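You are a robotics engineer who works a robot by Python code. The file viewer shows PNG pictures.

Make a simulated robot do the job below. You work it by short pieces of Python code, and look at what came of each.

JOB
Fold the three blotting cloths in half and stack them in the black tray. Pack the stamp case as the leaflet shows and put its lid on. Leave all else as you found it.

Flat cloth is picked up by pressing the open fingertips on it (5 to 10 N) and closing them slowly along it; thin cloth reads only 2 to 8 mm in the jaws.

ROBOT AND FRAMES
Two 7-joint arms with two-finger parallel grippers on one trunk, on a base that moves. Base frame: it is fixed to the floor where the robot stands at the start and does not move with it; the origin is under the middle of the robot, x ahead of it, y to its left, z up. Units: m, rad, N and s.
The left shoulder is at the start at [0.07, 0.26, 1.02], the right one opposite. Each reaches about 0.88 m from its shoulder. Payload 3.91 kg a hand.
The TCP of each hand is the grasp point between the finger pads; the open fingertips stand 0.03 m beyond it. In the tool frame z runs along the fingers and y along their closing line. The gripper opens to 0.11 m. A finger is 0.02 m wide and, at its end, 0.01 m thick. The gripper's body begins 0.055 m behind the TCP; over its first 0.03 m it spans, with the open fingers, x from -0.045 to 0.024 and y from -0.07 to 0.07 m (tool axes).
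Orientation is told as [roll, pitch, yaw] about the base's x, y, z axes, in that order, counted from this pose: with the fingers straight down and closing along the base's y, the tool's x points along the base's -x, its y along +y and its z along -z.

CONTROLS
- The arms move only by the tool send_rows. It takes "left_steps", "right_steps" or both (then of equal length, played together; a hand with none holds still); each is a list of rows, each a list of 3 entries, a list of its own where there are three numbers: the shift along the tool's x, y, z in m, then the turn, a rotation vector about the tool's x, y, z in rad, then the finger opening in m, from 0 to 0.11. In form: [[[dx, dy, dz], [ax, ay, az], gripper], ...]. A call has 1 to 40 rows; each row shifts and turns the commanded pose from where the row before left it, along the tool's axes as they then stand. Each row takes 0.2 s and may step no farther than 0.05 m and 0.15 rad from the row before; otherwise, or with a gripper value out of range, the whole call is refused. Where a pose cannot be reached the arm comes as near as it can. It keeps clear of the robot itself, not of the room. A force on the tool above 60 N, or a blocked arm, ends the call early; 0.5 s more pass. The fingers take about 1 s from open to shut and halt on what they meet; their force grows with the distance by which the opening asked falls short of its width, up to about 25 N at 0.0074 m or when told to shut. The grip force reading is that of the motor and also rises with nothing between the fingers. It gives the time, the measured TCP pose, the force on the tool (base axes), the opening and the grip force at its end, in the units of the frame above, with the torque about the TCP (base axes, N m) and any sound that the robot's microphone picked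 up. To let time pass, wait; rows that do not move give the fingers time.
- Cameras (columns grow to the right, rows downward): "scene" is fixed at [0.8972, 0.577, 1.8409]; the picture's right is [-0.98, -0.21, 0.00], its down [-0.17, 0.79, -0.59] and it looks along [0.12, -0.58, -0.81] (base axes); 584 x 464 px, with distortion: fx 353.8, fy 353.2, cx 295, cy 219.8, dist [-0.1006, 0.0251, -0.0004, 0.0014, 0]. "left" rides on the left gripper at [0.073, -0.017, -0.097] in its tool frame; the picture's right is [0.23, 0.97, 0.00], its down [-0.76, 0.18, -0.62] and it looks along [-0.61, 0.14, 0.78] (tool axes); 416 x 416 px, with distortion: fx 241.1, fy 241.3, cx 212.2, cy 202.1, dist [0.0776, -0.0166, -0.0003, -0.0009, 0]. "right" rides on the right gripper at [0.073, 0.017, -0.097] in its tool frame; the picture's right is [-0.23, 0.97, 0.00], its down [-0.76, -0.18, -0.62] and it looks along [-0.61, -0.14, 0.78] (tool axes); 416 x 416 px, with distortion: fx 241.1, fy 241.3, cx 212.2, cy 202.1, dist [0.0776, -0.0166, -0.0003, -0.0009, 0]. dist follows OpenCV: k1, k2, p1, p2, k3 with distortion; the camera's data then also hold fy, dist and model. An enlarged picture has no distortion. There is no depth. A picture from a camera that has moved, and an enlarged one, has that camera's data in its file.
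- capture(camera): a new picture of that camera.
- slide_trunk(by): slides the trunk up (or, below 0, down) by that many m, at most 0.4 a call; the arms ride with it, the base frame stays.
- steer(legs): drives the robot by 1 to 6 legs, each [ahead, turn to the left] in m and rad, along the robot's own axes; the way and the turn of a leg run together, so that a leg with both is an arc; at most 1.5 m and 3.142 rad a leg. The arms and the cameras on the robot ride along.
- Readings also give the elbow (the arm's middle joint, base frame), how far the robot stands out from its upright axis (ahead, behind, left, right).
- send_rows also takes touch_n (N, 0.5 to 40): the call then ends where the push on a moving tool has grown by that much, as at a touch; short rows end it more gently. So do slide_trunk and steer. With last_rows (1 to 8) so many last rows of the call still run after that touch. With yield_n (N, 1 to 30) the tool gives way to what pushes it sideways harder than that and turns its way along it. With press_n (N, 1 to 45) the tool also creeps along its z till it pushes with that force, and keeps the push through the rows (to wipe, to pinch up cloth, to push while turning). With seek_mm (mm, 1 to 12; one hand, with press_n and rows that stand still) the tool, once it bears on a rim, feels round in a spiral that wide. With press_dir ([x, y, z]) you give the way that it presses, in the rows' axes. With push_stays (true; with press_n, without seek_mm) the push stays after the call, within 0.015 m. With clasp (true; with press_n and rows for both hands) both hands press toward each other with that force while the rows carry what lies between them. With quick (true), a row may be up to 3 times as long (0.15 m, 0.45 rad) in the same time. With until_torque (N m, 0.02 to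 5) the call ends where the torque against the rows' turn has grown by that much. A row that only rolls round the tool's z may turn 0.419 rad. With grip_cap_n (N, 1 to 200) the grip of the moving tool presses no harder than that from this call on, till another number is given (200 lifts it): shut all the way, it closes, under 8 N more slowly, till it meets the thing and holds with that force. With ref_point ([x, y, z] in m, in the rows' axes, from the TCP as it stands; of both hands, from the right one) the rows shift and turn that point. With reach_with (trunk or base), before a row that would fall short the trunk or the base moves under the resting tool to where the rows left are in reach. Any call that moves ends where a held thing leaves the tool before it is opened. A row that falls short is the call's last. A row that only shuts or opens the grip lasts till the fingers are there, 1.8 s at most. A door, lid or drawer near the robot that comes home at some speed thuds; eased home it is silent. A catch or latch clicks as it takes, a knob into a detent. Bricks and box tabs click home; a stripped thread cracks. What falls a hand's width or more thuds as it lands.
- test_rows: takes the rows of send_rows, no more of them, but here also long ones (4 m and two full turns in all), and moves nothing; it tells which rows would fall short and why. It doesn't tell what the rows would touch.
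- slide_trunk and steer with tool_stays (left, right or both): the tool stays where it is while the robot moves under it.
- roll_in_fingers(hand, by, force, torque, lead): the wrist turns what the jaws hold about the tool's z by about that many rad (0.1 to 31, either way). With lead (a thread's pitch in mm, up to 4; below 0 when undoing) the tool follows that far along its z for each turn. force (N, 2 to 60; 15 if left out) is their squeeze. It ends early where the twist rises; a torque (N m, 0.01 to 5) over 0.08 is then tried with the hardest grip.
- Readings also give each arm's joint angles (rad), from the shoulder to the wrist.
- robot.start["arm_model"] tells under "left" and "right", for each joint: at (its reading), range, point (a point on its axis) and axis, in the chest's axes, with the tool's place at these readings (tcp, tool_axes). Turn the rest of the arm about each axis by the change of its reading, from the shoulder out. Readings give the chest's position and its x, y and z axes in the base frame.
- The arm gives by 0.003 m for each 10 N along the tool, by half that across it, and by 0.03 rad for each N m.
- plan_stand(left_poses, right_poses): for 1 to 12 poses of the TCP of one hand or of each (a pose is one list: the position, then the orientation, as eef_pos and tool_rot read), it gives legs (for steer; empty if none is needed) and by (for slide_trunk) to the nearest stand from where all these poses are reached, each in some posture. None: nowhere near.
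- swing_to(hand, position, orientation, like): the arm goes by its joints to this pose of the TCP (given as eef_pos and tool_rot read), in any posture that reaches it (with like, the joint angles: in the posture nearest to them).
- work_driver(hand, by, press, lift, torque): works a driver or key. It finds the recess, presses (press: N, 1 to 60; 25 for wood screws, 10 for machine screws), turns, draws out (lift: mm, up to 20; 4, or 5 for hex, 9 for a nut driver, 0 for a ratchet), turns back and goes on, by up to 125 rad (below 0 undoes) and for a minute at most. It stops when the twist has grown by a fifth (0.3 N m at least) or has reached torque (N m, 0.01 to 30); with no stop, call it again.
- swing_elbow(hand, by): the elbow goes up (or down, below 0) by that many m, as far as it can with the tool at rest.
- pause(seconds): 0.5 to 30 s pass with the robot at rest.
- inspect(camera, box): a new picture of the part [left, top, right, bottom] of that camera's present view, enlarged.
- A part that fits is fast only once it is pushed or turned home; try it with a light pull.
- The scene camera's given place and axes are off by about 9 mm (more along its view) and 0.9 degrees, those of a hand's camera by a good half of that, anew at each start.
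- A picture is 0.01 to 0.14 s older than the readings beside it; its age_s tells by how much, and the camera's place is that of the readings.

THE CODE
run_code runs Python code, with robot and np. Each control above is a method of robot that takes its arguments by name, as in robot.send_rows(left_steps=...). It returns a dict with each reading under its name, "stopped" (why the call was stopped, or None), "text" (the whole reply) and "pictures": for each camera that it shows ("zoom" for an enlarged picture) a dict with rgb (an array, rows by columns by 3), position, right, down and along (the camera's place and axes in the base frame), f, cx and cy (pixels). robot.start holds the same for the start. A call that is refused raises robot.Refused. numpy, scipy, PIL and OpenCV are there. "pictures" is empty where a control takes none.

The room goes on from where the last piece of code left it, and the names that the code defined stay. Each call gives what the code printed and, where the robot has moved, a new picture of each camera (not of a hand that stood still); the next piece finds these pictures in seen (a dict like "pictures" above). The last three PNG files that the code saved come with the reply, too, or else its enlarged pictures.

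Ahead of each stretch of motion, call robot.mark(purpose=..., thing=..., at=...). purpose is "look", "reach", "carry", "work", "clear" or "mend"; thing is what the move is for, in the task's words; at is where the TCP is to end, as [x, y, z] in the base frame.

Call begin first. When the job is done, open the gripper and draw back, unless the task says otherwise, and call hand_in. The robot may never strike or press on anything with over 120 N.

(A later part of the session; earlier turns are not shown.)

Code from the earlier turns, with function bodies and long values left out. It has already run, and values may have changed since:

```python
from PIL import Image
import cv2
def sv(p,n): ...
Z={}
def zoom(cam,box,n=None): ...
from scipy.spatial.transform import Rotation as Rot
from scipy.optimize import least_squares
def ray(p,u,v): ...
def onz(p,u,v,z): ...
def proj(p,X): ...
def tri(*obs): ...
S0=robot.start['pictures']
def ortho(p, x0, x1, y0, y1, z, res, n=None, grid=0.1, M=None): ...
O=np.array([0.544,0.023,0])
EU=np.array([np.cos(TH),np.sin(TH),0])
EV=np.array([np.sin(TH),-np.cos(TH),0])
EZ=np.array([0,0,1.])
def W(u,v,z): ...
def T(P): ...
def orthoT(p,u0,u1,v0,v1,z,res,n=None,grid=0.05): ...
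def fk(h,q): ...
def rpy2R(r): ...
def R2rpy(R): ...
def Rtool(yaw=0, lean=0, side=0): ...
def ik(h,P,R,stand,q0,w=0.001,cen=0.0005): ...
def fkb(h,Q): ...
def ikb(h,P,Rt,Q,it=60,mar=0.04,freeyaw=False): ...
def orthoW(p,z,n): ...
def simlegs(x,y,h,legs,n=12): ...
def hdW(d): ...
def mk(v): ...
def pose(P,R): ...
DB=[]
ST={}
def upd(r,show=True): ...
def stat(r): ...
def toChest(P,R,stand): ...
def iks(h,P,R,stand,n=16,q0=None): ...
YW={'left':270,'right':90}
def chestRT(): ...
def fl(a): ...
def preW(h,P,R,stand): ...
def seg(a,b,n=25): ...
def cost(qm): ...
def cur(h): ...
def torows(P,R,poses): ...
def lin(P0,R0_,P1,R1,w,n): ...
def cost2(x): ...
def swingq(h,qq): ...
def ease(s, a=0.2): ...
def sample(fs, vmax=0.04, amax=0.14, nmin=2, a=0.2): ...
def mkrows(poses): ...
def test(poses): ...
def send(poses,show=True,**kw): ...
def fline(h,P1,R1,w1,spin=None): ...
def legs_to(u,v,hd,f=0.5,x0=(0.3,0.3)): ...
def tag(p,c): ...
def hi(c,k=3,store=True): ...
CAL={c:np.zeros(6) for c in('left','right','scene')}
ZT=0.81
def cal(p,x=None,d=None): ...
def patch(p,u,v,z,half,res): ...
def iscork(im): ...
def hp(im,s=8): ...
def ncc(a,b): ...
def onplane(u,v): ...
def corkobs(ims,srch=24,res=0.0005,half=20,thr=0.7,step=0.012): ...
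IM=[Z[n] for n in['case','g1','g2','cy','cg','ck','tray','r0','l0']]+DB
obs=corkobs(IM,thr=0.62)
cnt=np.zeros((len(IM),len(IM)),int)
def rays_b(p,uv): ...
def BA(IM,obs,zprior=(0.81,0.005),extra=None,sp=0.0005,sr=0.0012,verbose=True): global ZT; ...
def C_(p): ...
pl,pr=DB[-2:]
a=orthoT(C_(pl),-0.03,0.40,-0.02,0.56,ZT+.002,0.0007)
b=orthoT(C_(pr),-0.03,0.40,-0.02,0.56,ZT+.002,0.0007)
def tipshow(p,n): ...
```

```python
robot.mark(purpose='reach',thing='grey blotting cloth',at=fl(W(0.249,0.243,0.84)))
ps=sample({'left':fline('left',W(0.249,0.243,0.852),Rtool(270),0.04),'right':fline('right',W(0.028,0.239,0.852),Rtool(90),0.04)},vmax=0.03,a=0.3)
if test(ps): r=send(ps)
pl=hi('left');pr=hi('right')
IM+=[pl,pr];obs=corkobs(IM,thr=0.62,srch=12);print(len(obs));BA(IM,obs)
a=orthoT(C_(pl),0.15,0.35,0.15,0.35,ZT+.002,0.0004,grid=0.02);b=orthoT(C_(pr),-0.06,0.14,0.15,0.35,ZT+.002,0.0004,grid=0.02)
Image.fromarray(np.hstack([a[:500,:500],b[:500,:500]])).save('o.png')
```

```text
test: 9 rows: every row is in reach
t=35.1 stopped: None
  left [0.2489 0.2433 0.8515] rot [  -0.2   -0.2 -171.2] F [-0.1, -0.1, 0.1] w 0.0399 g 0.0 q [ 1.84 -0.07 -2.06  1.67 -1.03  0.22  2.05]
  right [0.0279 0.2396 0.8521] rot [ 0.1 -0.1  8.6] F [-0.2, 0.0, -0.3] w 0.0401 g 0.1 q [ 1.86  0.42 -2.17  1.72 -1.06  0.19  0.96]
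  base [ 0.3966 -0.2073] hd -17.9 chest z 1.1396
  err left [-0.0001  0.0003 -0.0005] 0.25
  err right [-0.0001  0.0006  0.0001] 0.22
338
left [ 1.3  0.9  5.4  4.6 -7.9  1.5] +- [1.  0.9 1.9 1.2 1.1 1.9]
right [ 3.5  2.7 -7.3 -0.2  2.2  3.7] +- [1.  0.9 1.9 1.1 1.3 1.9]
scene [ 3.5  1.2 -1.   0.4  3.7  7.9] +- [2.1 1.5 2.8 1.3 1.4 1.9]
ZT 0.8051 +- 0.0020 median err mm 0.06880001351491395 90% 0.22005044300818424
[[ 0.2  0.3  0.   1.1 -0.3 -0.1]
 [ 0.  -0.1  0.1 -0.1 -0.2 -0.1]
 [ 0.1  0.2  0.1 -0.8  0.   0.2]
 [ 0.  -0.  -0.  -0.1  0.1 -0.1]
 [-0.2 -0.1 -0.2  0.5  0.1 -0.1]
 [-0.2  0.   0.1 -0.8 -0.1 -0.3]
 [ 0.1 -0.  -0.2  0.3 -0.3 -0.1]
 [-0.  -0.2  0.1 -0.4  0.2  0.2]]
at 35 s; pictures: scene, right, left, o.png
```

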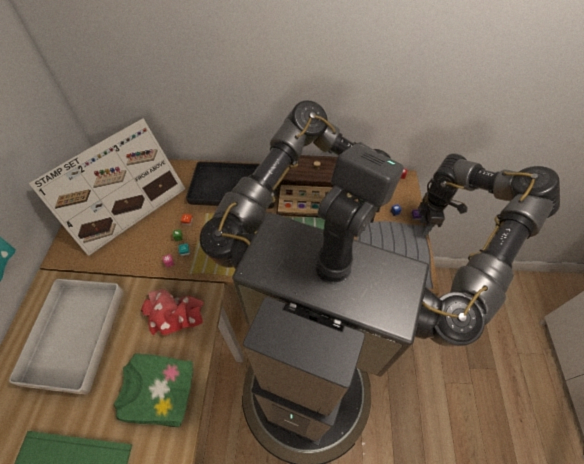

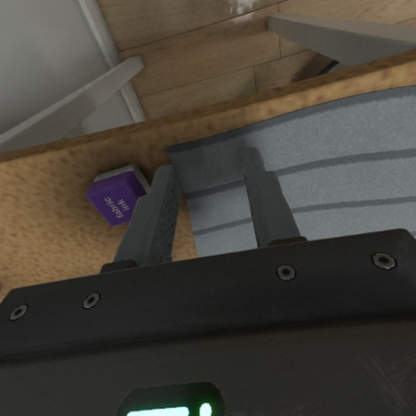

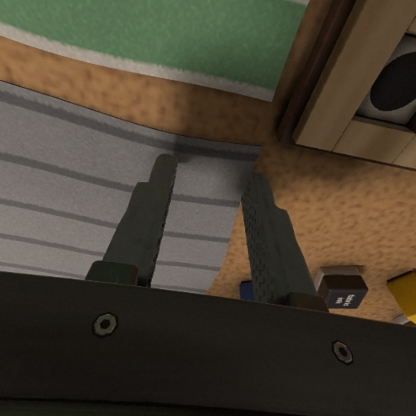

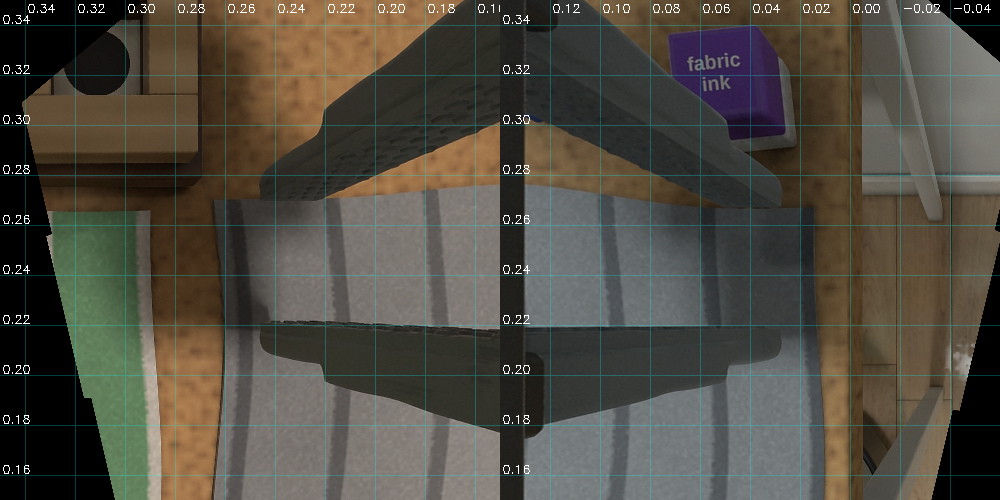

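```python
robot.mark(purpose='work',thing='grey blotting cloth',at=fl(W(0.249,0.241,0.836)))
def pinch(pl_,pr_,w0=0.04,n_wait=7,F=7):
    ws=[w0]*n_wait+list(np.arange(w0-0.005,0.001,-0.005))+[0,0,0]
    ps={}
    for h,P in(('left',pl_),('right',pr_)):
        P0,R=cur(h);R1=Rtool(YW[h]);ps[h]=[(P0+(P-P0)*min(1,(i+1)/2),R1,w) for i,w in enumerate(ws)]
    return send(ps,press_n=F)
r=pinch(W(0.249,0.241,0.845),W(0.028,0.237,0.845));print(r['text'])
```

```text
t=39.0 stopped: None
  left [0.2482 0.2397 0.8315] rot [   0.1    0.  -171.4] F [0.2, 1.4, 7.0] w 0.0025 g 25.0 q [ 1.8  -0.09 -2.08  1.65 -1.03  0.18  2.04]
  right [0.0283 0.2357 0.8313] rot [-0.3  0.3  9. ] F [0.5, 0.1, 6.6] w 0.0025 g 25.1 q [ 1.82  0.42 -2.18  1.72 -1.04  0.14  0.96]
  base [ 0.3966 -0.2073] hd -17.9 chest z 1.1396
  err left [-0.0008 -0.0013 -0.0135] 0.21
  err right [ 0.0003 -0.0013 -0.0137] 0.47
time: 39.0
left_eef_pos: [0.8258, -0.1761, 0.8315]
left_tool_rot: [0.002, 0.0, -2.992]
left_contact_force: [0.2, 1.4, 7.0]
left_mean force: [-0.16, 0.82, 5.07]
left_torque: [0.1, 0.01, 0.01]
left_width: 0.0025
left_gripper_force: 25.0
left_joint angles: [1.798, -0.087, -2.08, 1.651, -1.028, 0.185, 2.039]
left_elbow: [1.035, -0.175, 1.209]
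right_eef_pos: [0.6078, -0.2057, 0.8313]
right_tool_rot: [-0.005, 0.005, 0.157]
right_contact_force: [0.5, 0.1, 6.6]
right_mean force: [-0.33, 0.29, 5.35]
right_torque: [0.03, -0.01, 0.0]
right_width: 0.0025
right_gripper_force: 25.1
right_joint angles: [1.815, 0.417, -2.176, 1.719, -1.044, 0.143, 0.958]
right_elbow: [0.455, -0.064, 1.209]
left joints allow a turn about the tool's z of: [5.236, -1.047]
right joints allow a turn about the tool's z of: [2.094, -4.014]
trunk travel left (down, up): [-0.649, 0.291]
robot x, y, heading: [0.9045, 0.2882, -1.73]
stands out: [0.6, 0.28, 0.32, 0.47]
chest position: [0.9067, 0.2903, 1.1396]
chest axes: [[-0.1577, -0.9875, 0.0012], [0.9875, -0.1577, -0.0002], [0.0004, 0.0012, 1.0]]
at 39 s; pictures: scene, right, left
```

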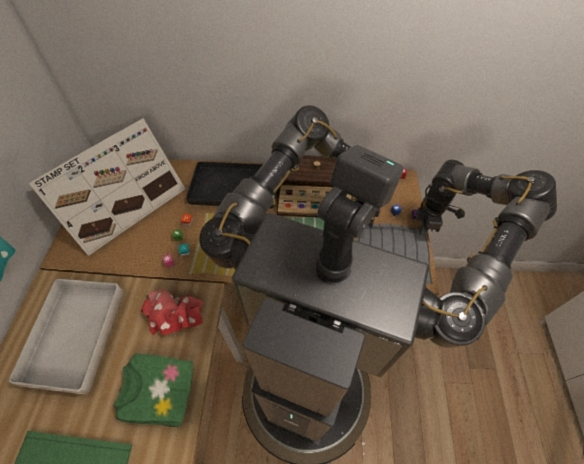

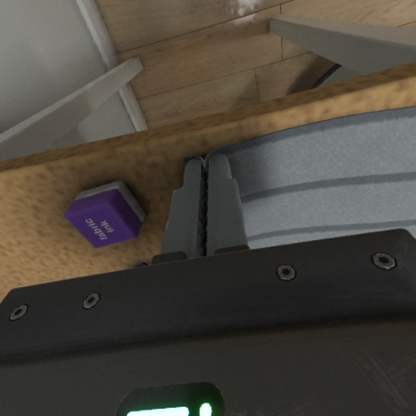

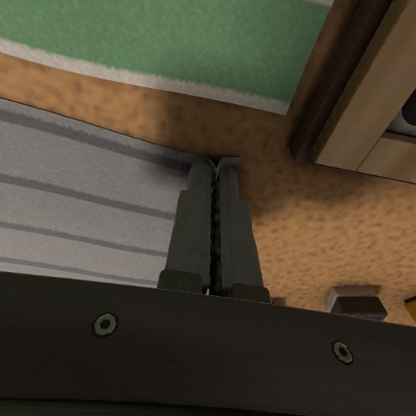

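```python
BA(IM,obs,zprior=(0.8005,0.001))
robot.mark(purpose='carry',thing='grey blotting cloth',at=fl(W(0.82,0.45,1.05)))
ps=sample({'left':fline('left',W(0.248,0.22,1.09),Rtool(270),0),'right':fline('right',W(0.028,0.216,1.09),Rtool(90),0)},vmax=0.025,a=0.3)
if test(ps): r=send(ps)
pl=hi('left',2,False);pr=hi('right',2,False)
Image.fromarray(np.hstack([pl['rgb'][:600],pr['rgb'][:600]])).save('o.png')
```

```text
left [ 1.6  1.1  9.   4.7 -7.8  1.5] +- [1.  0.9 1.  1.2 1.1 1.9]
right [ 3.6  2.5 -3.7 -0.2  2.2  3.7] +- [1.  0.9 1.  1.1 1.3 1.9]
scene [ 3.5  1.5 -4.   0.5  3.6  8. ] +- [2.1 1.5 2.5 1.3 1.4 1.9]
ZT 0.8012 +- 0.0009 median err mm 0.0709204354726747 90% 0.21990133600734563
[[ 0.2  0.2  0.   1.  -0.3 -0.1]
 [ 0.  -0.1  0.1 -0.1 -0.2 -0.2]
 [ 0.1  0.2  0.1 -0.9 -0.   0.2]
 [ 0.  -0.  -0.  -0.1  0.  -0.1]
 [-0.2 -0.1 -0.2  0.5  0.1 -0. ]
 [-0.2  0.   0.1 -0.8 -0.1 -0.2]
 [ 0.1 -0.  -0.3  0.4 -0.3 -0.1]
 [-0.  -0.2  0.  -0.2  0.3  0.3]]
test: 15 rows: every row is in reach
t=42.4 stopped: None
  left [0.248  0.2216 1.0873] rot [   0.1    0.1 -171.4] F [-0.8, -0.1, 0.1] w 0.0025 g 24.6 q [ 2.3  -0.03 -1.85  1.66 -1.2   0.7   2.02]
  right [0.0266 0.2183 1.0869] rot [ 0.1 -0.2  8.9] F [0.7, -0.2, -0.7] w 0.0025 g 25.3 q [ 2.34  0.43 -2.12  1.74 -1.28  0.65  0.9 ]
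  base [ 0.3966 -0.2073] hd -17.9 chest z 1.1384
  err left [-0.      0.0016 -0.0027] 0.24
  err right [-0.0014  0.0023 -0.0031] 0.29
at 43 s; pictures: scene, right, left, o.png
```

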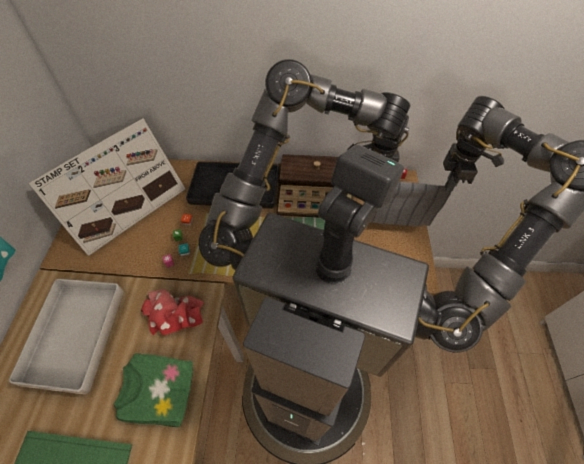

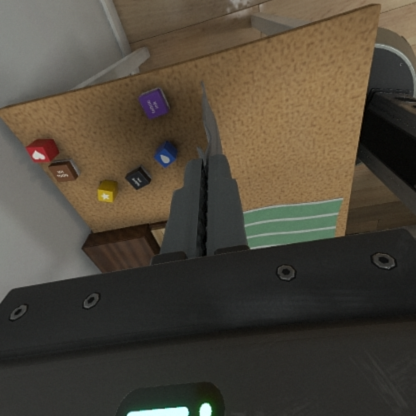

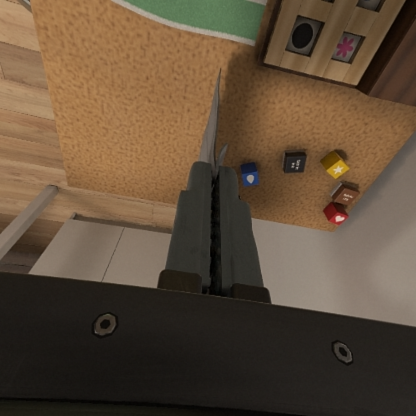

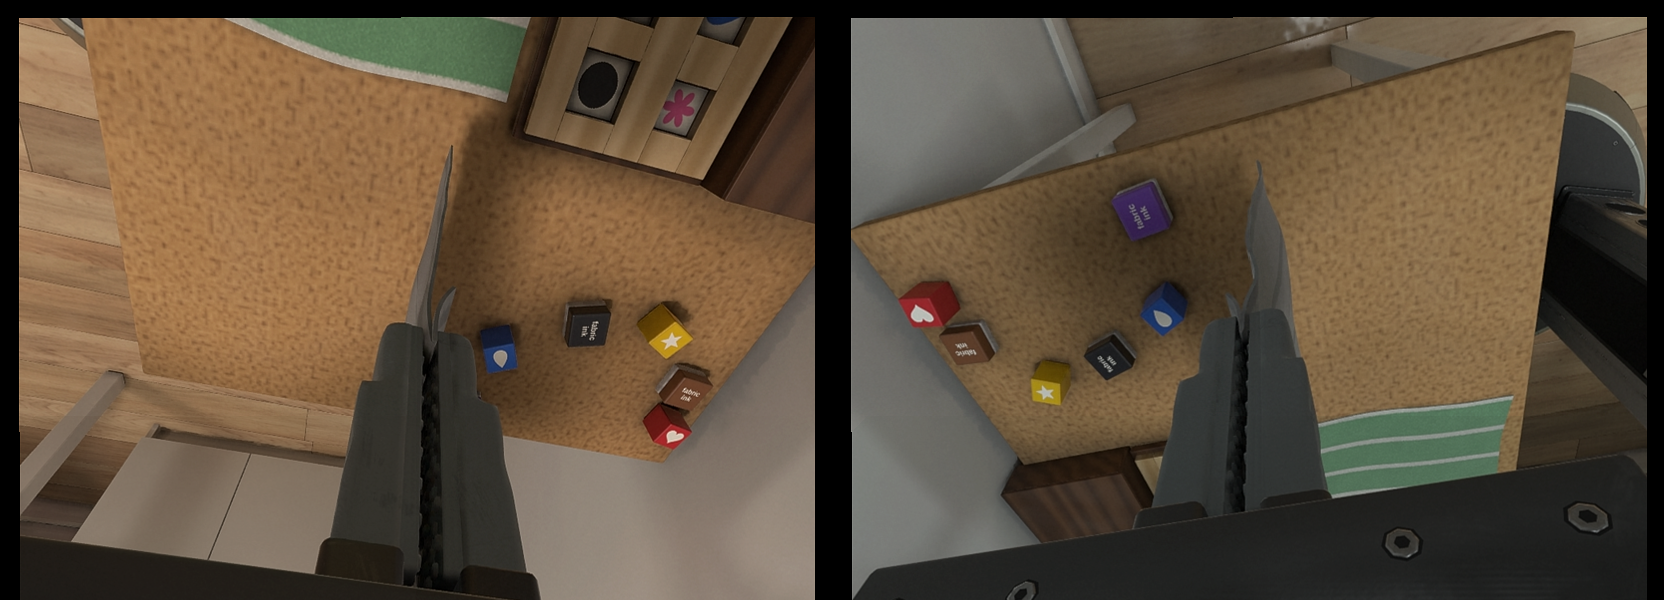

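```python
def onU(p,a,b,u):
    o,d=ray(p,a,b);o=T(o);d=np.array([d@EU,d@EV,d[2]]);return o+d*(u-o[0])/d[0]
print('bottom L',onU(C_(pl),452,146,0.264),'bottom R',onU(C_(pr),1258-832,161,0.018))
print('tail L',onU(C_(pl),457,288,0.262),'tail R',onU(C_(pr),1229-832,294,0.017))
pl=hi('left');pr=hi('right');IM+=[pl,pr];obs=corkobs(IM,thr=0.65,srch=8,step=0.015);print(len(obs));BA(IM,obs,zprior=(0.8005,0.001))
ims=[orthoT(C_(p),0.5,0.93,0.27,0.57,z,0.0007,grid=0.02) for z in(0.829,) for p in (Z['tray'],DB[0],DB[1])]
ims.append(orthoT(C_(Z['tray']),0.5,0.93,0.27,0.57,0.805,0.0007,grid=0.02))
g=lambda im:(255*(im/255.)**0.6).astype(np.uint8)
Image.fromarray(g(np.vstack([np.hstack(ims[:2]),np.hstack(ims[2:])]))).save('o.png')
```

```text
bottom L [0.264  0.2348 0.8456] bottom R [0.018  0.213  0.8553]
tail L [0.262  0.2289 1.0421] tail R [0.017  0.2238 1.0407]
454
left [ 1.7  0.8  9.2  4.6 -8.   1.3] +- [0.8 0.7 1.  0.9 0.9 1.7]
right [ 3.3  3.1 -3.7  0.7  2.5  3.9] +- [0.8 0.6 1.  0.9 1.  1.7]
scene [ 3.3  1.6 -4.9  0.2  3.5  8.2] +- [1.9 1.4 2.3 1.3 1.3 1.7]
ZT 0.8012 +- 0.0009 median err mm 0.050038823979370636 90% 0.16673696179795508
[[ 0.2  0.2  0.1  1.3 -0.4 -0. ]
 [ 0.  -0.1  0.1 -0.2 -0.4 -0.2]
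 [ 0.2  0.2  0.2 -0.7  0.   0.4]
 [ 0.   0.  -0.1 -0.1  0.  -0.2]
 [-0.2 -0.  -0.3  0.1 -0.   0. ]
 [-0.1 -0.  -0.  -0.4 -0.1 -0.2]
 [ 0.  -0.1 -0.3  0.2 -0.2 -0.1]
 [ 0.  -0.2  0.  -0.2  0.3  0.2]
 [ 0.  -0.  -0.   0.3 -0.2 -0.2]
 [-0.2  0.1  0.1 -0.7  0.   0. ]]
at 45 s; pictures: o.png
```

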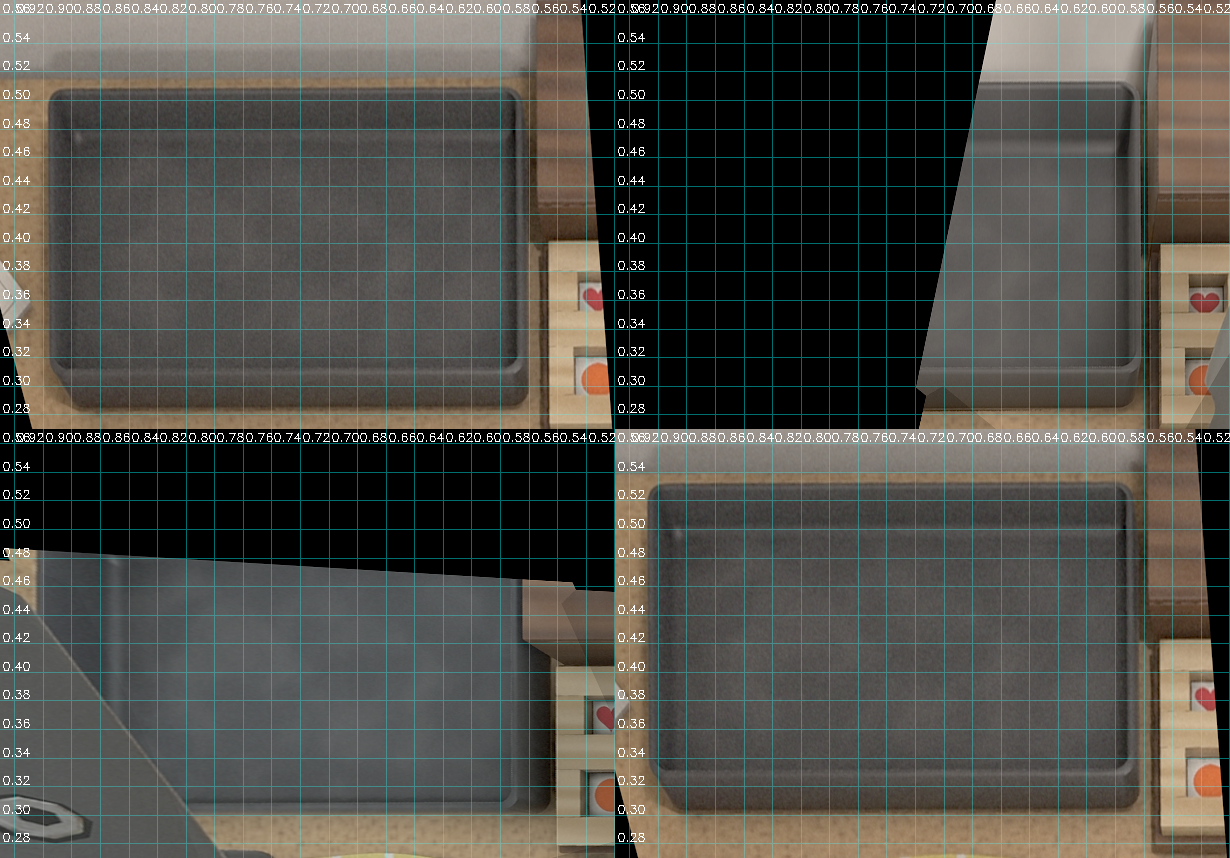

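```python
sc=cal(dict(S0['scene'],cam='scene'));Z['rb2']['cam']='scene'
for z in(1.2,1.24,1.28):
    a=[T(onz(sc,*p,z)) for p in[(262,217),(428,262),(418,340),(235,279)]];print(z,np.round(np.array(a)[:,:2],3).tolist(),np.linalg.norm(a[0]-a[1]).round(3))
for xx in(0.06,0.1):
    out=[]
    for p in[(437,155),(510,405)]:
        o,d=ray(cal(Z['rb2']),*p);out.append(o+d*(xx-o[0])/d[0])
    print(xx,out)
for stand in[(0.40,-0.207,20,1.14),(0.40,-0.15,20,1.14),(0.40,-0.15,24,1.14),(0.41,-0.13,22,1.14)]:
    print(stand)
    for nm,v,z,l in[('hi',.475,1.06,25),('hi',.475,1.06,15),('mid',.33,.90,5),('end',.43,.84,0),('end',.43,.84,10)]:
        print('  ',nm,l,['%s e %.3f m %.2f'%(np.round(o[3][:2],2),o[1],o[2]) for o in[iks(h,W(u,v,z),Rtool(YW[h],l),stand) for h,u in(('left',.828),('right',.608))]])
```

```text
1.2 [[0.54, -0.027], [0.182, -0.12], [0.225, -0.286], [0.575, -0.185]] 0.369
1.24 [[0.533, -0.057], [0.198, -0.144], [0.238, -0.299], [0.566, -0.204]] 0.346
1.28 [[0.527, -0.086], [0.214, -0.167], [0.251, -0.312], [0.558, -0.224]] 0.323
0.06 [array([ 0.06  , -0.1716,  0.7509]), array([0.06  , 0.1366, 0.7526])]
0.1 [array([ 0.1   , -0.1359,  0.8025]), array([0.1   , 0.1576, 0.8042])]
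(0.4, -0.207, 20, 1.14)
   hi 25 ['[0.79 0.17] e 0.000 m 0.29', '[ 0.71 -0.04] e 0.000 m 0.10']
   hi 15 ['[0.79 0.17] e 0.039 m 0.03', '[ 0.71 -0.04] e 0.012 m 0.03']
   mid 5 ['[0.65 0.22] e 0.000 m 0.38', '[0.58 0.01] e 0.000 m 0.25']
   end 0 ['[0.74 0.18] e 0.043 m 0.03', '[ 0.67 -0.02] e 0.004 m 0.03']
   end 10 ['[0.74 0.18] e 0.000 m 0.17', '[ 0.67 -0.02] e 0.000 m 0.14']
(0.4, -0.15, 20, 1.14)
   hi 25 ['[0.73 0.19] e 0.000 m 0.42', '[ 0.66 -0.02] e 0.000 m 0.19']
   hi 15 ['[0.73 0.19] e 0.000 m 0.26', '[ 0.66 -0.02] e 0.000 m 0.14']
   mid 5 ['[0.6  0.24] e 0.000 m 0.38', '[0.52 0.03] e 0.000 m 0.25']
   end 0 ['[0.69 0.2 ] e 0.000 m 0.28', '[ 0.62 -0.  ] e 0.000 m 0.19']
   end 10 ['[0.69 0.2 ] e 0.000 m 0.44', '[ 0.62 -0.  ] e 0.000 m 0.24']
(0.4, -0.15, 24, 1.14)
   hi 25 ['[0.75 0.14] e 0.000 m 0.44', '[ 0.66 -0.06] e 0.000 m 0.28']
   hi 15 ['[0.75 0.14] e 0.000 m 0.10', '[ 0.66 -0.06] e 0.000 m 0.26']
   mid 5 ['[0.61 0.2 ] e 0.000 m 0.40', '[ 0.52 -0.01] e 0.000 m 0.33']
   end 0 ['[0.7  0.16] e 0.002 m 0.03', '[ 0.61 -0.05] e 0.000 m 0.32']
   end 10 ['[0.7  0.16] e 0.000 m 0.44', '[ 0.61 -0.05] e 0.000 m 0.33']
(0.41, -0.13, 22, 1.14)
   hi 25 ['[0.72 0.16] e 0.000 m 0.45', '[ 0.64 -0.04] e 0.000 m 0.27']
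   hi 15 ['[0.72 0.16] e 0.000 m 0.33', '[ 0.64 -0.04] e 0.000 m 0.26']
   mid 5 ['[0.58 0.22] e 0.000 m 0.38', '[0.5  0.01] e 0.000 m 0.31']
   end 0 ['[0.68 0.18] e 0.000 m 0.30', '[ 0.59 -0.03] e 0.000 m 0.31']
   end 10 ['[0.68 0.18] e 0.000 m 0.43', '[ 0.59 -0.03] e 0.000 m 0.32']
at 45 s; pictures: none, as the robot has not moved
```

```python
def frame_now():
    (Pl,Rl),(Pr,Rr)=cur('left'),cur('right');c=T((Pl+Pr)/2);d=T(Pl)-T(Pr)
    return c,np.degrees(np.arctan2(-d[1],d[0])),np.hypot(d[0],d[1])
def pair(u,v,z,ang,sp,lean=0,w=0,dz=0):
    # ang: ccw turn of the pair from the U axis
    c=W(u,v,z);Rz=Rot.from_euler('z',np.radians(ang)).as_matrix();e=Rz@EU
    return {'left':(c+e*sp/2+EZ*dz/2,Rz@Rtool(270,lean),w),'right':(c-e*sp/2-EZ*dz/2,Rz@Rtool(90,lean),w)}
from scipy.interpolate import CubicSpline,PchipInterpolator
def pairpath(keys,scale=(1,1,1,0.002,1,0.0015,0.5,1),**kw):
    K=np.array([list(k)+[0]*(8-len(k)) for k in keys],float);d=np.r_[0,np.cumsum(np.linalg.norm(np.diff(K,axis=0)*scale,axis=1))];sp=PchipInterpolator(d/d[-1],K)
    return sample({h:(lambda s,h=h:pair(*sp(s))[h]) for h in('left','right')},**kw)
def relkey(u,v,ang,stand):
    # where the pair must be now so that it is at (u,v,ang) once the base is at stand
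    Pl,Rl=toChest(W(u,v,1),np.eye(3),stand);x,y,hh=ST['robot x, y, heading'];P=np.array([x,y,0])+Rot.from_euler('z',hh).as_matrix()@Pl
    t=T(P);return t[0],t[1],ang-np.degrees(hdW(stand[2])-hh)
stand2=(0.40,-0.145,22,1.14)
c,a,sp=frame_now();print(c,a,sp)
u,v,an=relkey(0.68,0.26,0,stand2);print(u,v,an)
ps=pairpath([(*c,a,sp),(u,v,1.095,an,0.218)],vmax=0.025,a=0.35)
if test(ps):
    r=send(ps)
    r=upd(robot.steer(legs=[[0.064,float(hdW(22)-ST['robot x, y, heading'][2])]]))
    print(frame_now())
```

```text
[0.1373 0.2199 1.0871] -0.8577899657105563 0.22139704153398249
0.35190878291482774 0.2830569500997348 -39.87169855763241
test: 16 rows: every row is in reach
t=48.4 stopped: None
  left [0.4362 0.3518 1.0953] rot [ -0.1   0.1 149.4] F [0.0, 0.0, 0.0] w 0.0025 g 24.8 q [ 2.39  0.36 -2.2   1.73 -1.18  0.7   0.88]
  right [0.2687 0.2133 1.0953] rot [  0.    0.1 -31.1] F [0.1, 0.1, 0.0] w 0.0025 g 25.3 q [ 2.3   0.   -1.8   1.71 -1.23  0.69  2.13]
  base [ 0.3966 -0.2073] hd -17.9 chest z 1.1393
  err left [ 0.0006 -0.0011  0.0003] 0.57
  err right [0.0004 0.0001 0.0003] 0.12
t=51.3 stopped: None
  left [0.7885 0.2596 1.0951] rot [  -0.1    0.1 -170.7] F [0.1, 0.0, 0.1] w 0.0025 g 25.1 q [ 2.39  0.36 -2.2   1.73 -1.18  0.7   0.88]
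  right [0.5709 0.2615 1.095 ] rot [0.  0.1 8.7] F [-0.1, 0.1, 0.0] w 0.0025 g 24.6 q [ 2.3   0.   -1.8   1.71 -1.23  0.69  2.13]
  base [ 0.4017 -0.1423] hd 22.1 chest z 1.1393
(array([0.6797, 0.2605, 1.0951]), np.float64(0.5045728981499206), np.float64(0.21763281002642984))
at 51 s; pictures: scene, right, left
```

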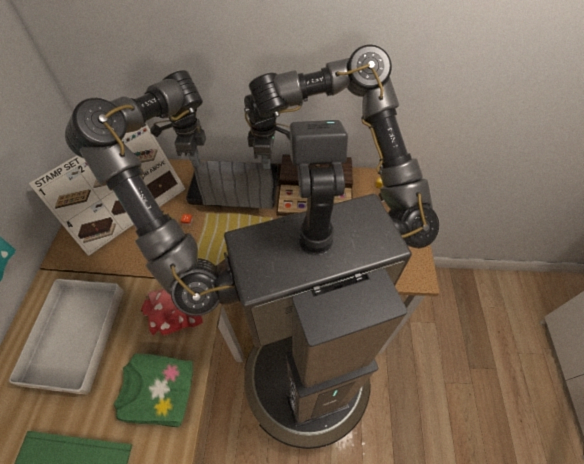

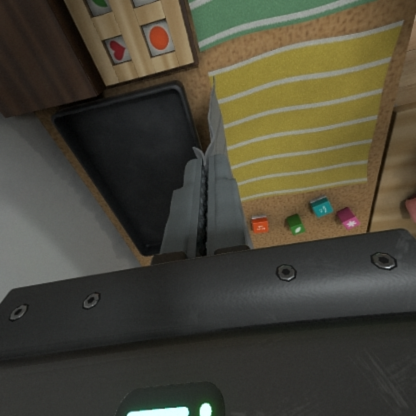

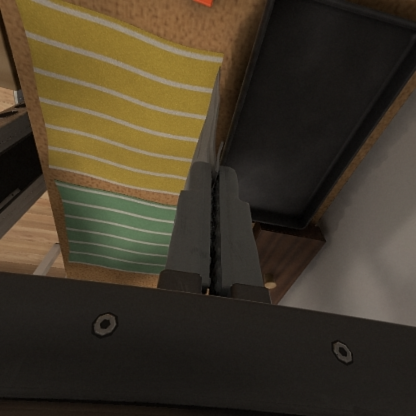

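```python
pl=hi('left');pr=hi('right');IM+=[pl,pr]
def pair(u,v,z,ang,sp,lean=0,w=0,dz=0):
    # (u,v,z): middle between the two FINGERTIP points
    c=W(u,v,z);Rz=Rot.from_euler('z',np.radians(ang)).as_matrix();e=Rz@EU;out={}
    for h,s in(('left',1),('right',-1)):
        R=Rz@Rtool(YW[h],lean);out[h]=(c+s*(e*sp/2+EZ*dz/2)-0.03*R[:,2],R,w)
    return out
def tip(h): P,R=cur(h);return P+0.03*R[:,2]
def key_now():
    Pl,Pr=T(tip('left')),T(tip('right'));c=(Pl+Pr)/2;d=Pl-Pr;ang=np.arctan2(-d[1],d[0]);zz=(cur('left')[1][:,2]+cur('right')[1][:,2])/2
    ev=Rot.from_euler('z',ang).as_matrix()@EV
    return (*c,np.degrees(ang),np.hypot(d[0],d[1]),np.degrees(np.arctan2(zz@ev,-zz[2])),0,d[2])
k=key_now();print(np.round(k,3))
ps=pairpath([k,(0.712,0.37,1.06,0,0.218,8),(0.718,0.465,1.022,0,0.218,15)],vmax=0.02,a=0.4)
if test(ps): r=send(ps)
pl=hi('left',2,False);pr=hi('right',2,False)
Image.fromarray(g(np.hstack([pl['rgb'][:600],pr['rgb'][:600]]))).save('o.png');zoom('scene',[170,110,300,230],'s')
```

```text
[ 0.68   0.26   1.065  0.52   0.218 -0.058  0.     0.   ]
test: 18 rows: every row is in reach
t=56.0 stopped: None
  left [0.8269 0.4571 1.051 ] rot [  15.1    0.1 -171.3] F [-0.2, 0.0, -0.2] w 0.0025 g 25.1 q [ 2.06  0.1  -2.26  0.92 -1.07  0.65  0.54]
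  right [0.6084 0.4571 1.0506] rot [-15.   -0.3   8.6] F [0.3, 0.1, -0.7] w 0.0025 g 25.0 q [ 2.16 -0.16 -2.22  1.14 -1.15  0.58  1.66]
  base [ 0.4017 -0.1423] hd 22.1 chest z 1.1392
  err left [-0.0001 -0.0001  0.    ] 0.18
  err right [-0.0006 -0.0002 -0.0004] 0.33
at 57 s; pictures: scene, right, left, o.png, s.png
```

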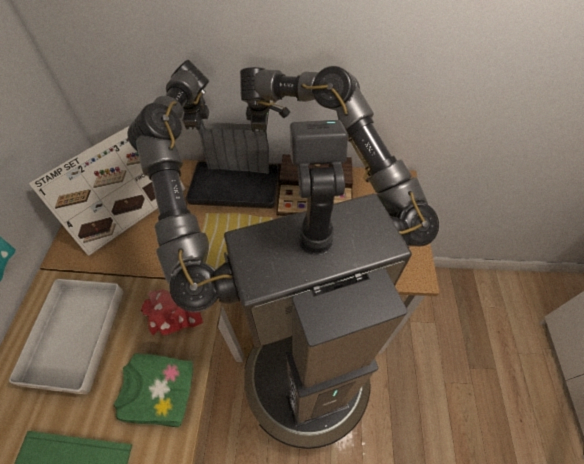

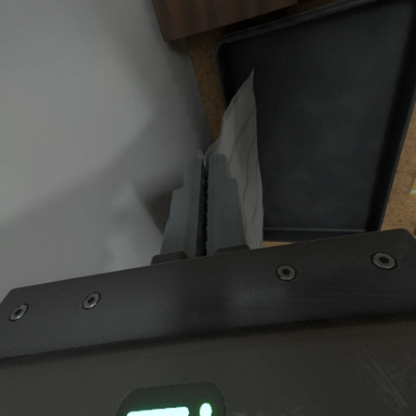

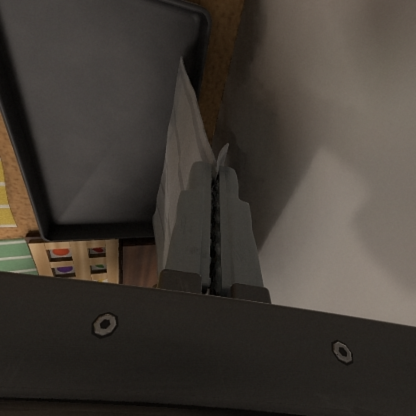

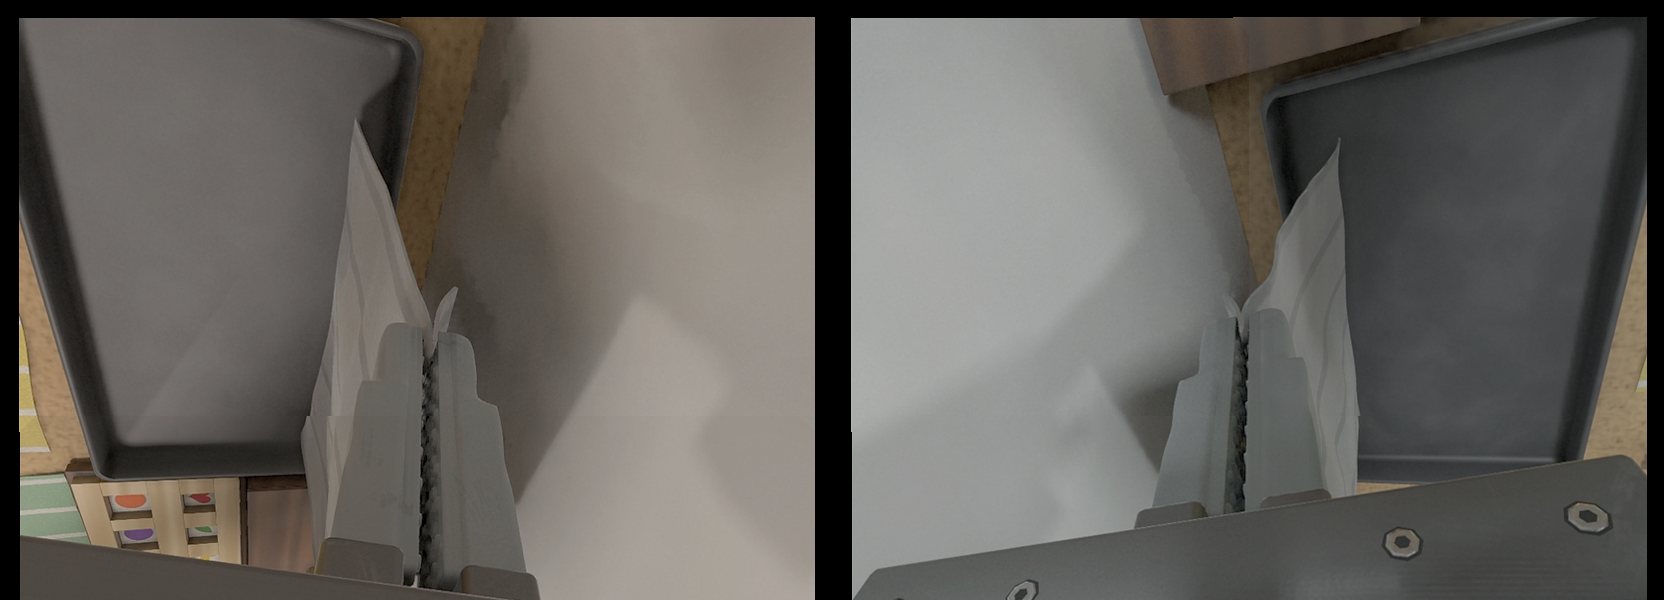

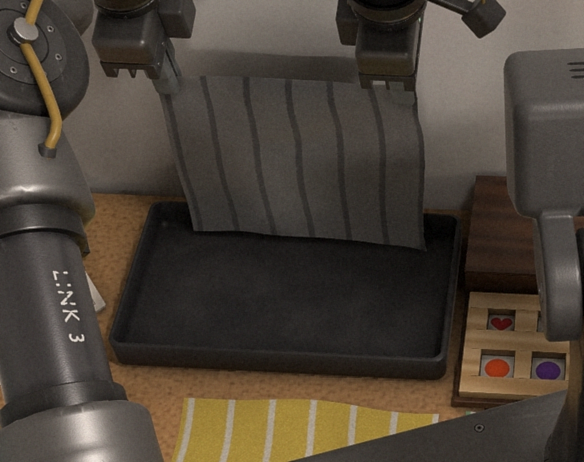

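```python
Z['s']['cam']='scene'
def triT(*o):
    X,e=tri(*[(C_(p),a,b) for p,a,b in o]);return np.round(T(X),4),e
print(triT((Z['s'],193,231),(pl,356,119)),triT((Z['s'],426,249),(pr,1340-832,138)))
print('tray back right rim',triT((Z['s'],461,218),(pr,1263-832,93)),'back left',triT((Z['s'],149,203),(pl,420,33)))
print('lid back-left top corner',triT((Z['s'],476,176),(pr,1165-832,95)))
```

```text
(array([0.8467, 0.4723, 0.8217]), [0.0008, 0.0008]) (array([0.5971, 0.4599, 0.8259]), [0.0004, 0.0004])
tray back right rim (array([0.5643, 0.4976, 0.8358]), [0.0002, 0.0002]) back left (array([0.8939, 0.4949, 0.8382]), [0.0006, 0.0006])
lid back-left top corner (array([0.5527, 0.5512, 0.8456]), [0.0, 0.0])
at 57 s; pictures: none, as the robot has not moved
```

```python
robot.mark(purpose='work',thing='grey blotting cloth',at=fl(W(0.828,0.426,0.842)))
k=key_now()
ps=pairpath([k,(0.718,0.463,1.003,0,0.218,14),(0.718,0.41,0.945,0,0.218,9),(0.718,0.352,0.88,0,0.218,4)],vmax=0.014,a=0.25)
if test(ps): r=send(ps)
def look2(k=2,rows=600,box=[170,130,300,230]):
    global pl,pr
    pl=hi('left',k,False);pr=hi('right',k,False)
    Image.fromarray(g(np.hstack([pl['rgb'][:rows],pr['rgb'][:rows]]))).save('o.png')
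    if box: zoom('scene',box,'s');Z['s']['cam']='scene'
look2()
```

```text
test: 19 rows: every row is in reach
t=61.0 stopped: None
  left [0.8267 0.35   0.91  ] rot [   3.8   -0.3 -171.5] F [-0.2, 0.0, -0.1] w 0.0025 g 24.6 q [ 1.9   0.34 -2.12  1.4  -1.13  0.34  0.68]
  right [0.6089 0.3496 0.9102] rot [-4.1  0.2  8.8] F [-0.3, -0.1, -0.3] w 0.0025 g 24.9 q [ 1.95 -0.12 -2.08  1.47 -1.09  0.36  1.97]
  base [ 0.4017 -0.1423] hd 22.1 chest z 1.1396
  err left [-0.0003  0.0001  0.0001] 0.43
  err right [-0.0001 -0.0003  0.0003] 0.23
at 61 s; pictures: scene, right, left, o.png, s.png
```

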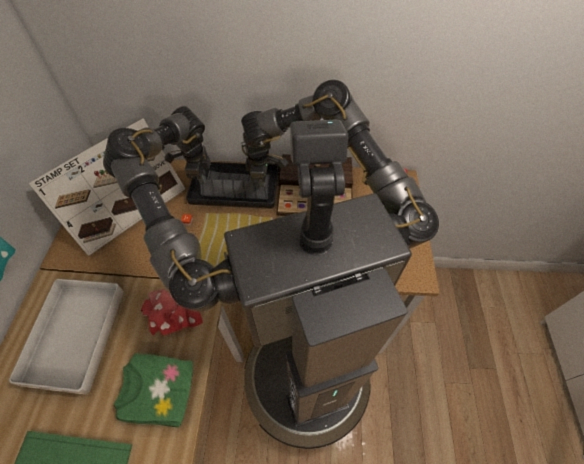

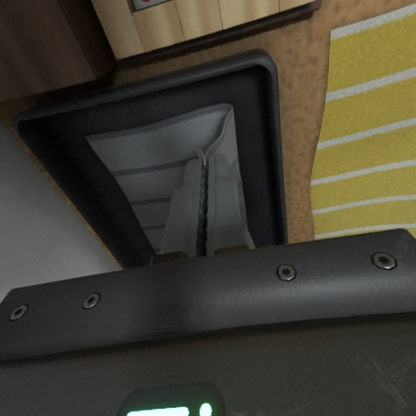

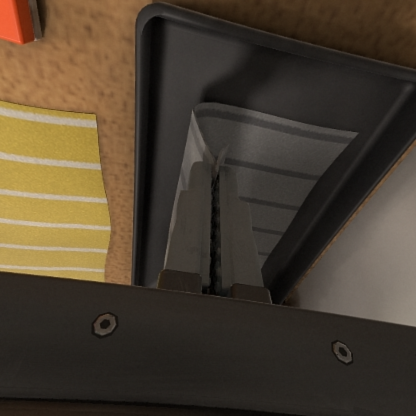

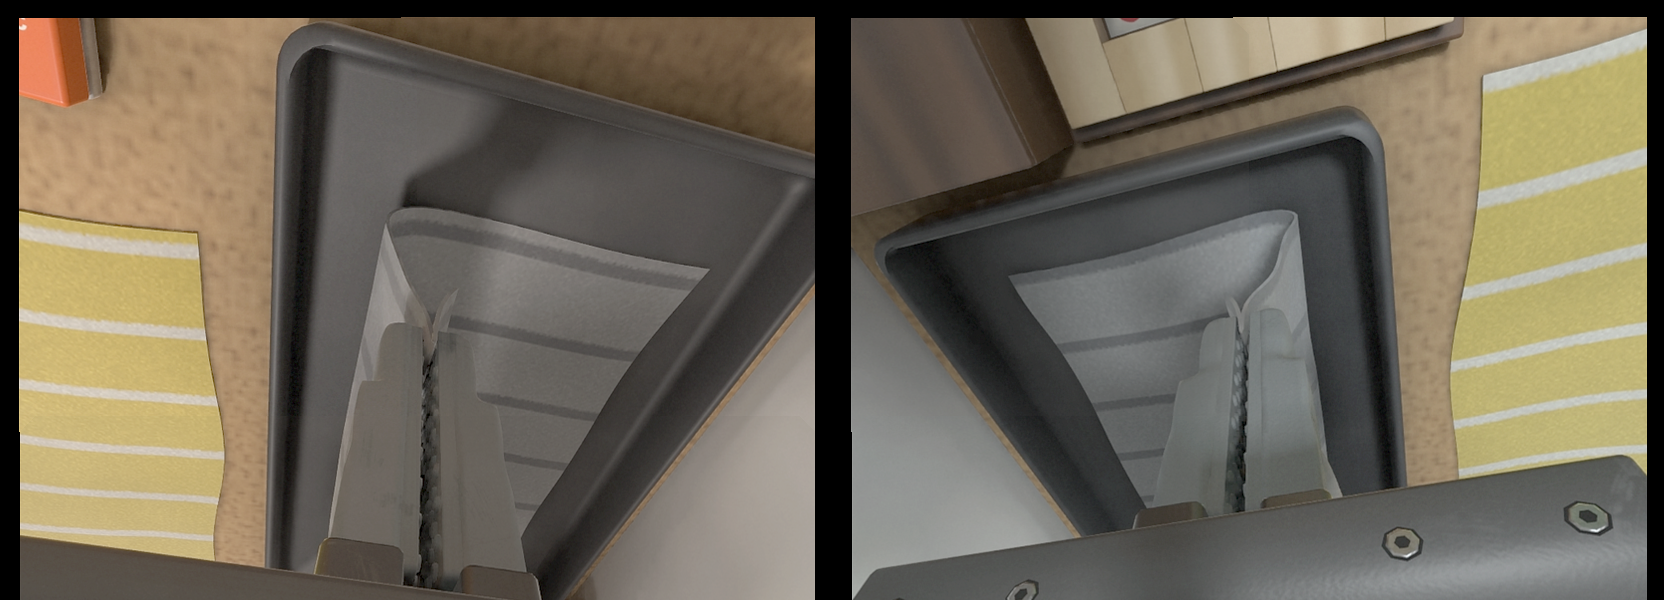

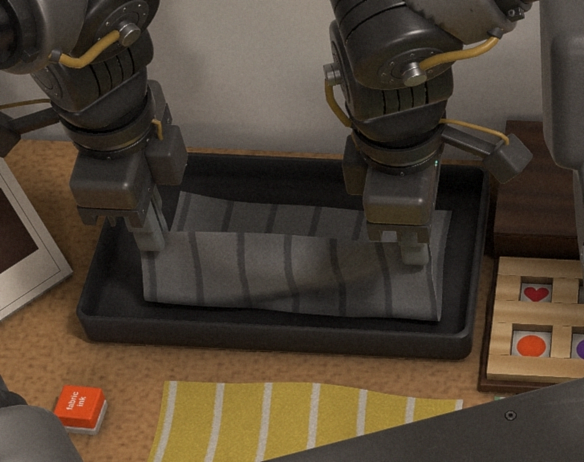

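```python
print(triT((Z['s'],179,192),(pl,709,269)),triT((Z['s'],451,211),(pr,1009-832,276)))
print(T(onz(C_(pl),709,269,0.807)),T(onz(C_(pr),1009-832,276,0.807)))
print('fold',T(onz(C_(pl),388,222,0.825)),T(onz(C_(pr),1297-832,214,0.825)))
```

```text
(array([0.8453, 0.4761, 0.8102]), [0.0002, 0.0002]) (array([0.5964, 0.4699, 0.809 ]), [0.0005, 0.0005])
[0.8443 0.4789 0.807 ] [0.5966 0.4709 0.807 ]
fold [0.8421 0.3387 0.825 ] [0.591  0.3341 0.825 ]
at 61 s; pictures: none, as the robot has not moved
```

```python
k=key_now()
ps=pairpath([k,(0.719,0.39,0.868,-1,0.218,3),(0.72,0.428,0.838,-1.8,0.218,0),(0.72,0.428,0.816,-1.8,0.218,0)],vmax=0.011,a=0.3)
if test(ps): r=send(ps)
look2()
```

```text
test: 18 rows: every row is in reach
t=65.0 stopped: None
  left [0.8297 0.4315 0.8467] rot [   0.1    0.2 -172.6] F [0.0, 0.2, 0.3] w 0.0025 g 25.3 q [ 1.66 -0.04 -2.4   0.6  -1.11  0.71  0.37]
  right [0.6115 0.4239 0.8485] rot [0.1 0.1 7.3] F [0.3, 0.9, 5.6] w 0.0025 g 24.6 q [ 1.77 -0.16 -2.21  1.05 -1.05  0.49  1.69]
  base [ 0.4017 -0.1423] hd 22.1 chest z 1.1395
  err left [0.0008 0.0001 0.0007] 0.52
  err right [ 0.0005 -0.0007  0.0025] 0.42
at 65 s; pictures: scene, right, left, o.png, s.png
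```

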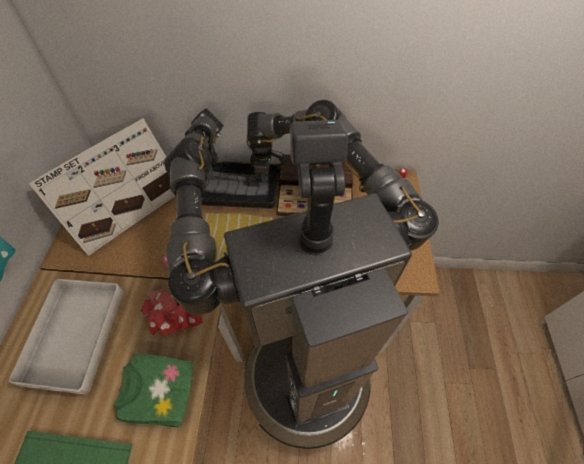

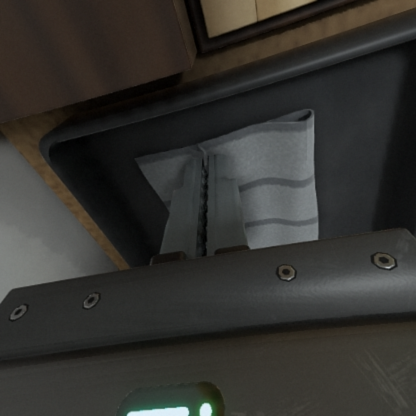

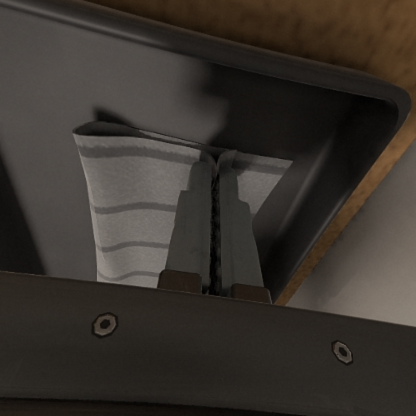

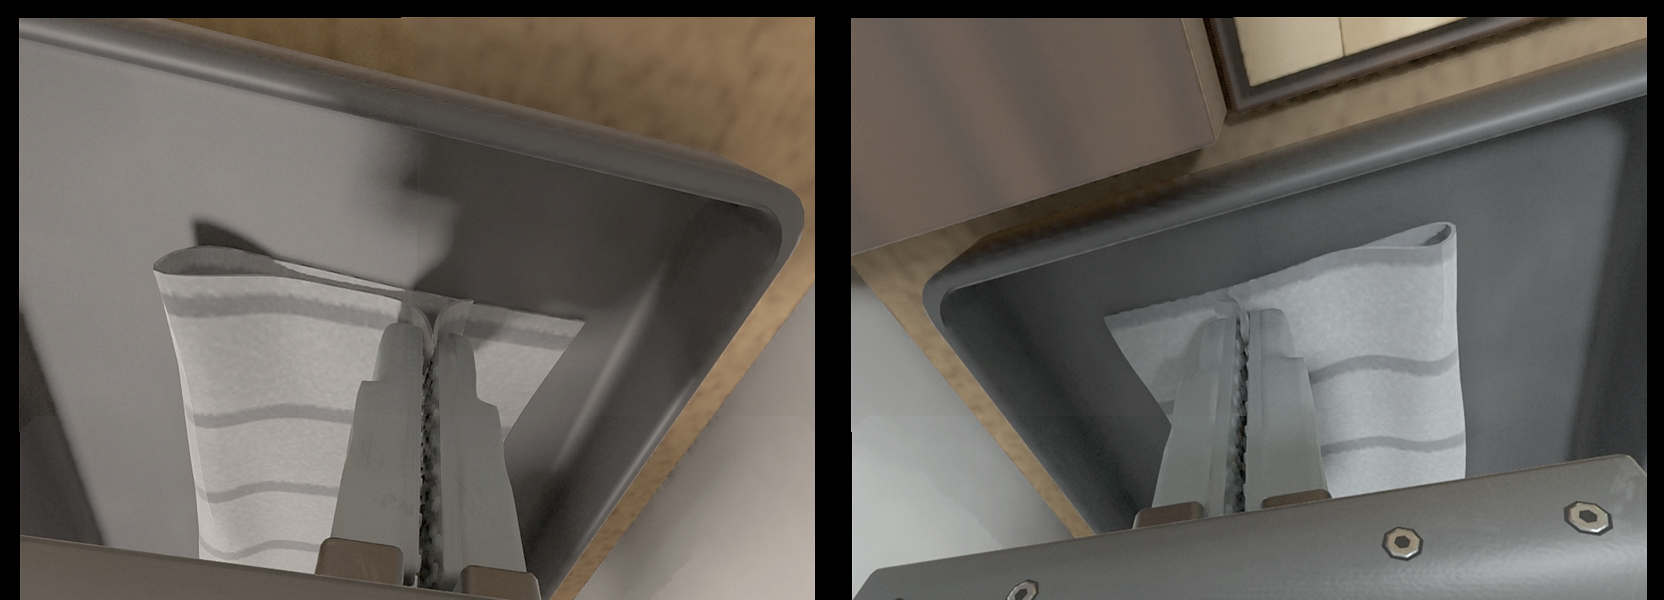

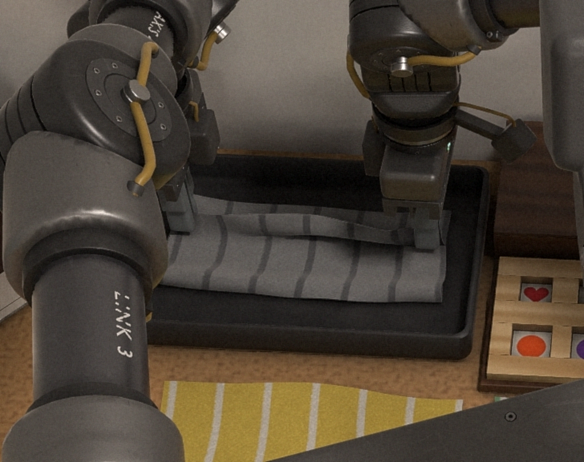

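```python
a=zoom('right',[165,115,245,195]);b=zoom('left',[175,120,255,200])
Image.fromarray(g(np.hstack([cv2.resize(b['rgb'],None,fx=1.5,fy=1.5),cv2.resize(a['rgb'],None,fx=1.5,fy=1.5)]))).save('o.png')
print(ST['right_torque'],ST['right_contact_force']);zoom('scene',[225,150,290,210],'s2')
```

```text
[0.02, -0.01, 0.0] [0.3, 0.9, 5.6]
at 65 s; pictures: o.png, s2.png
```

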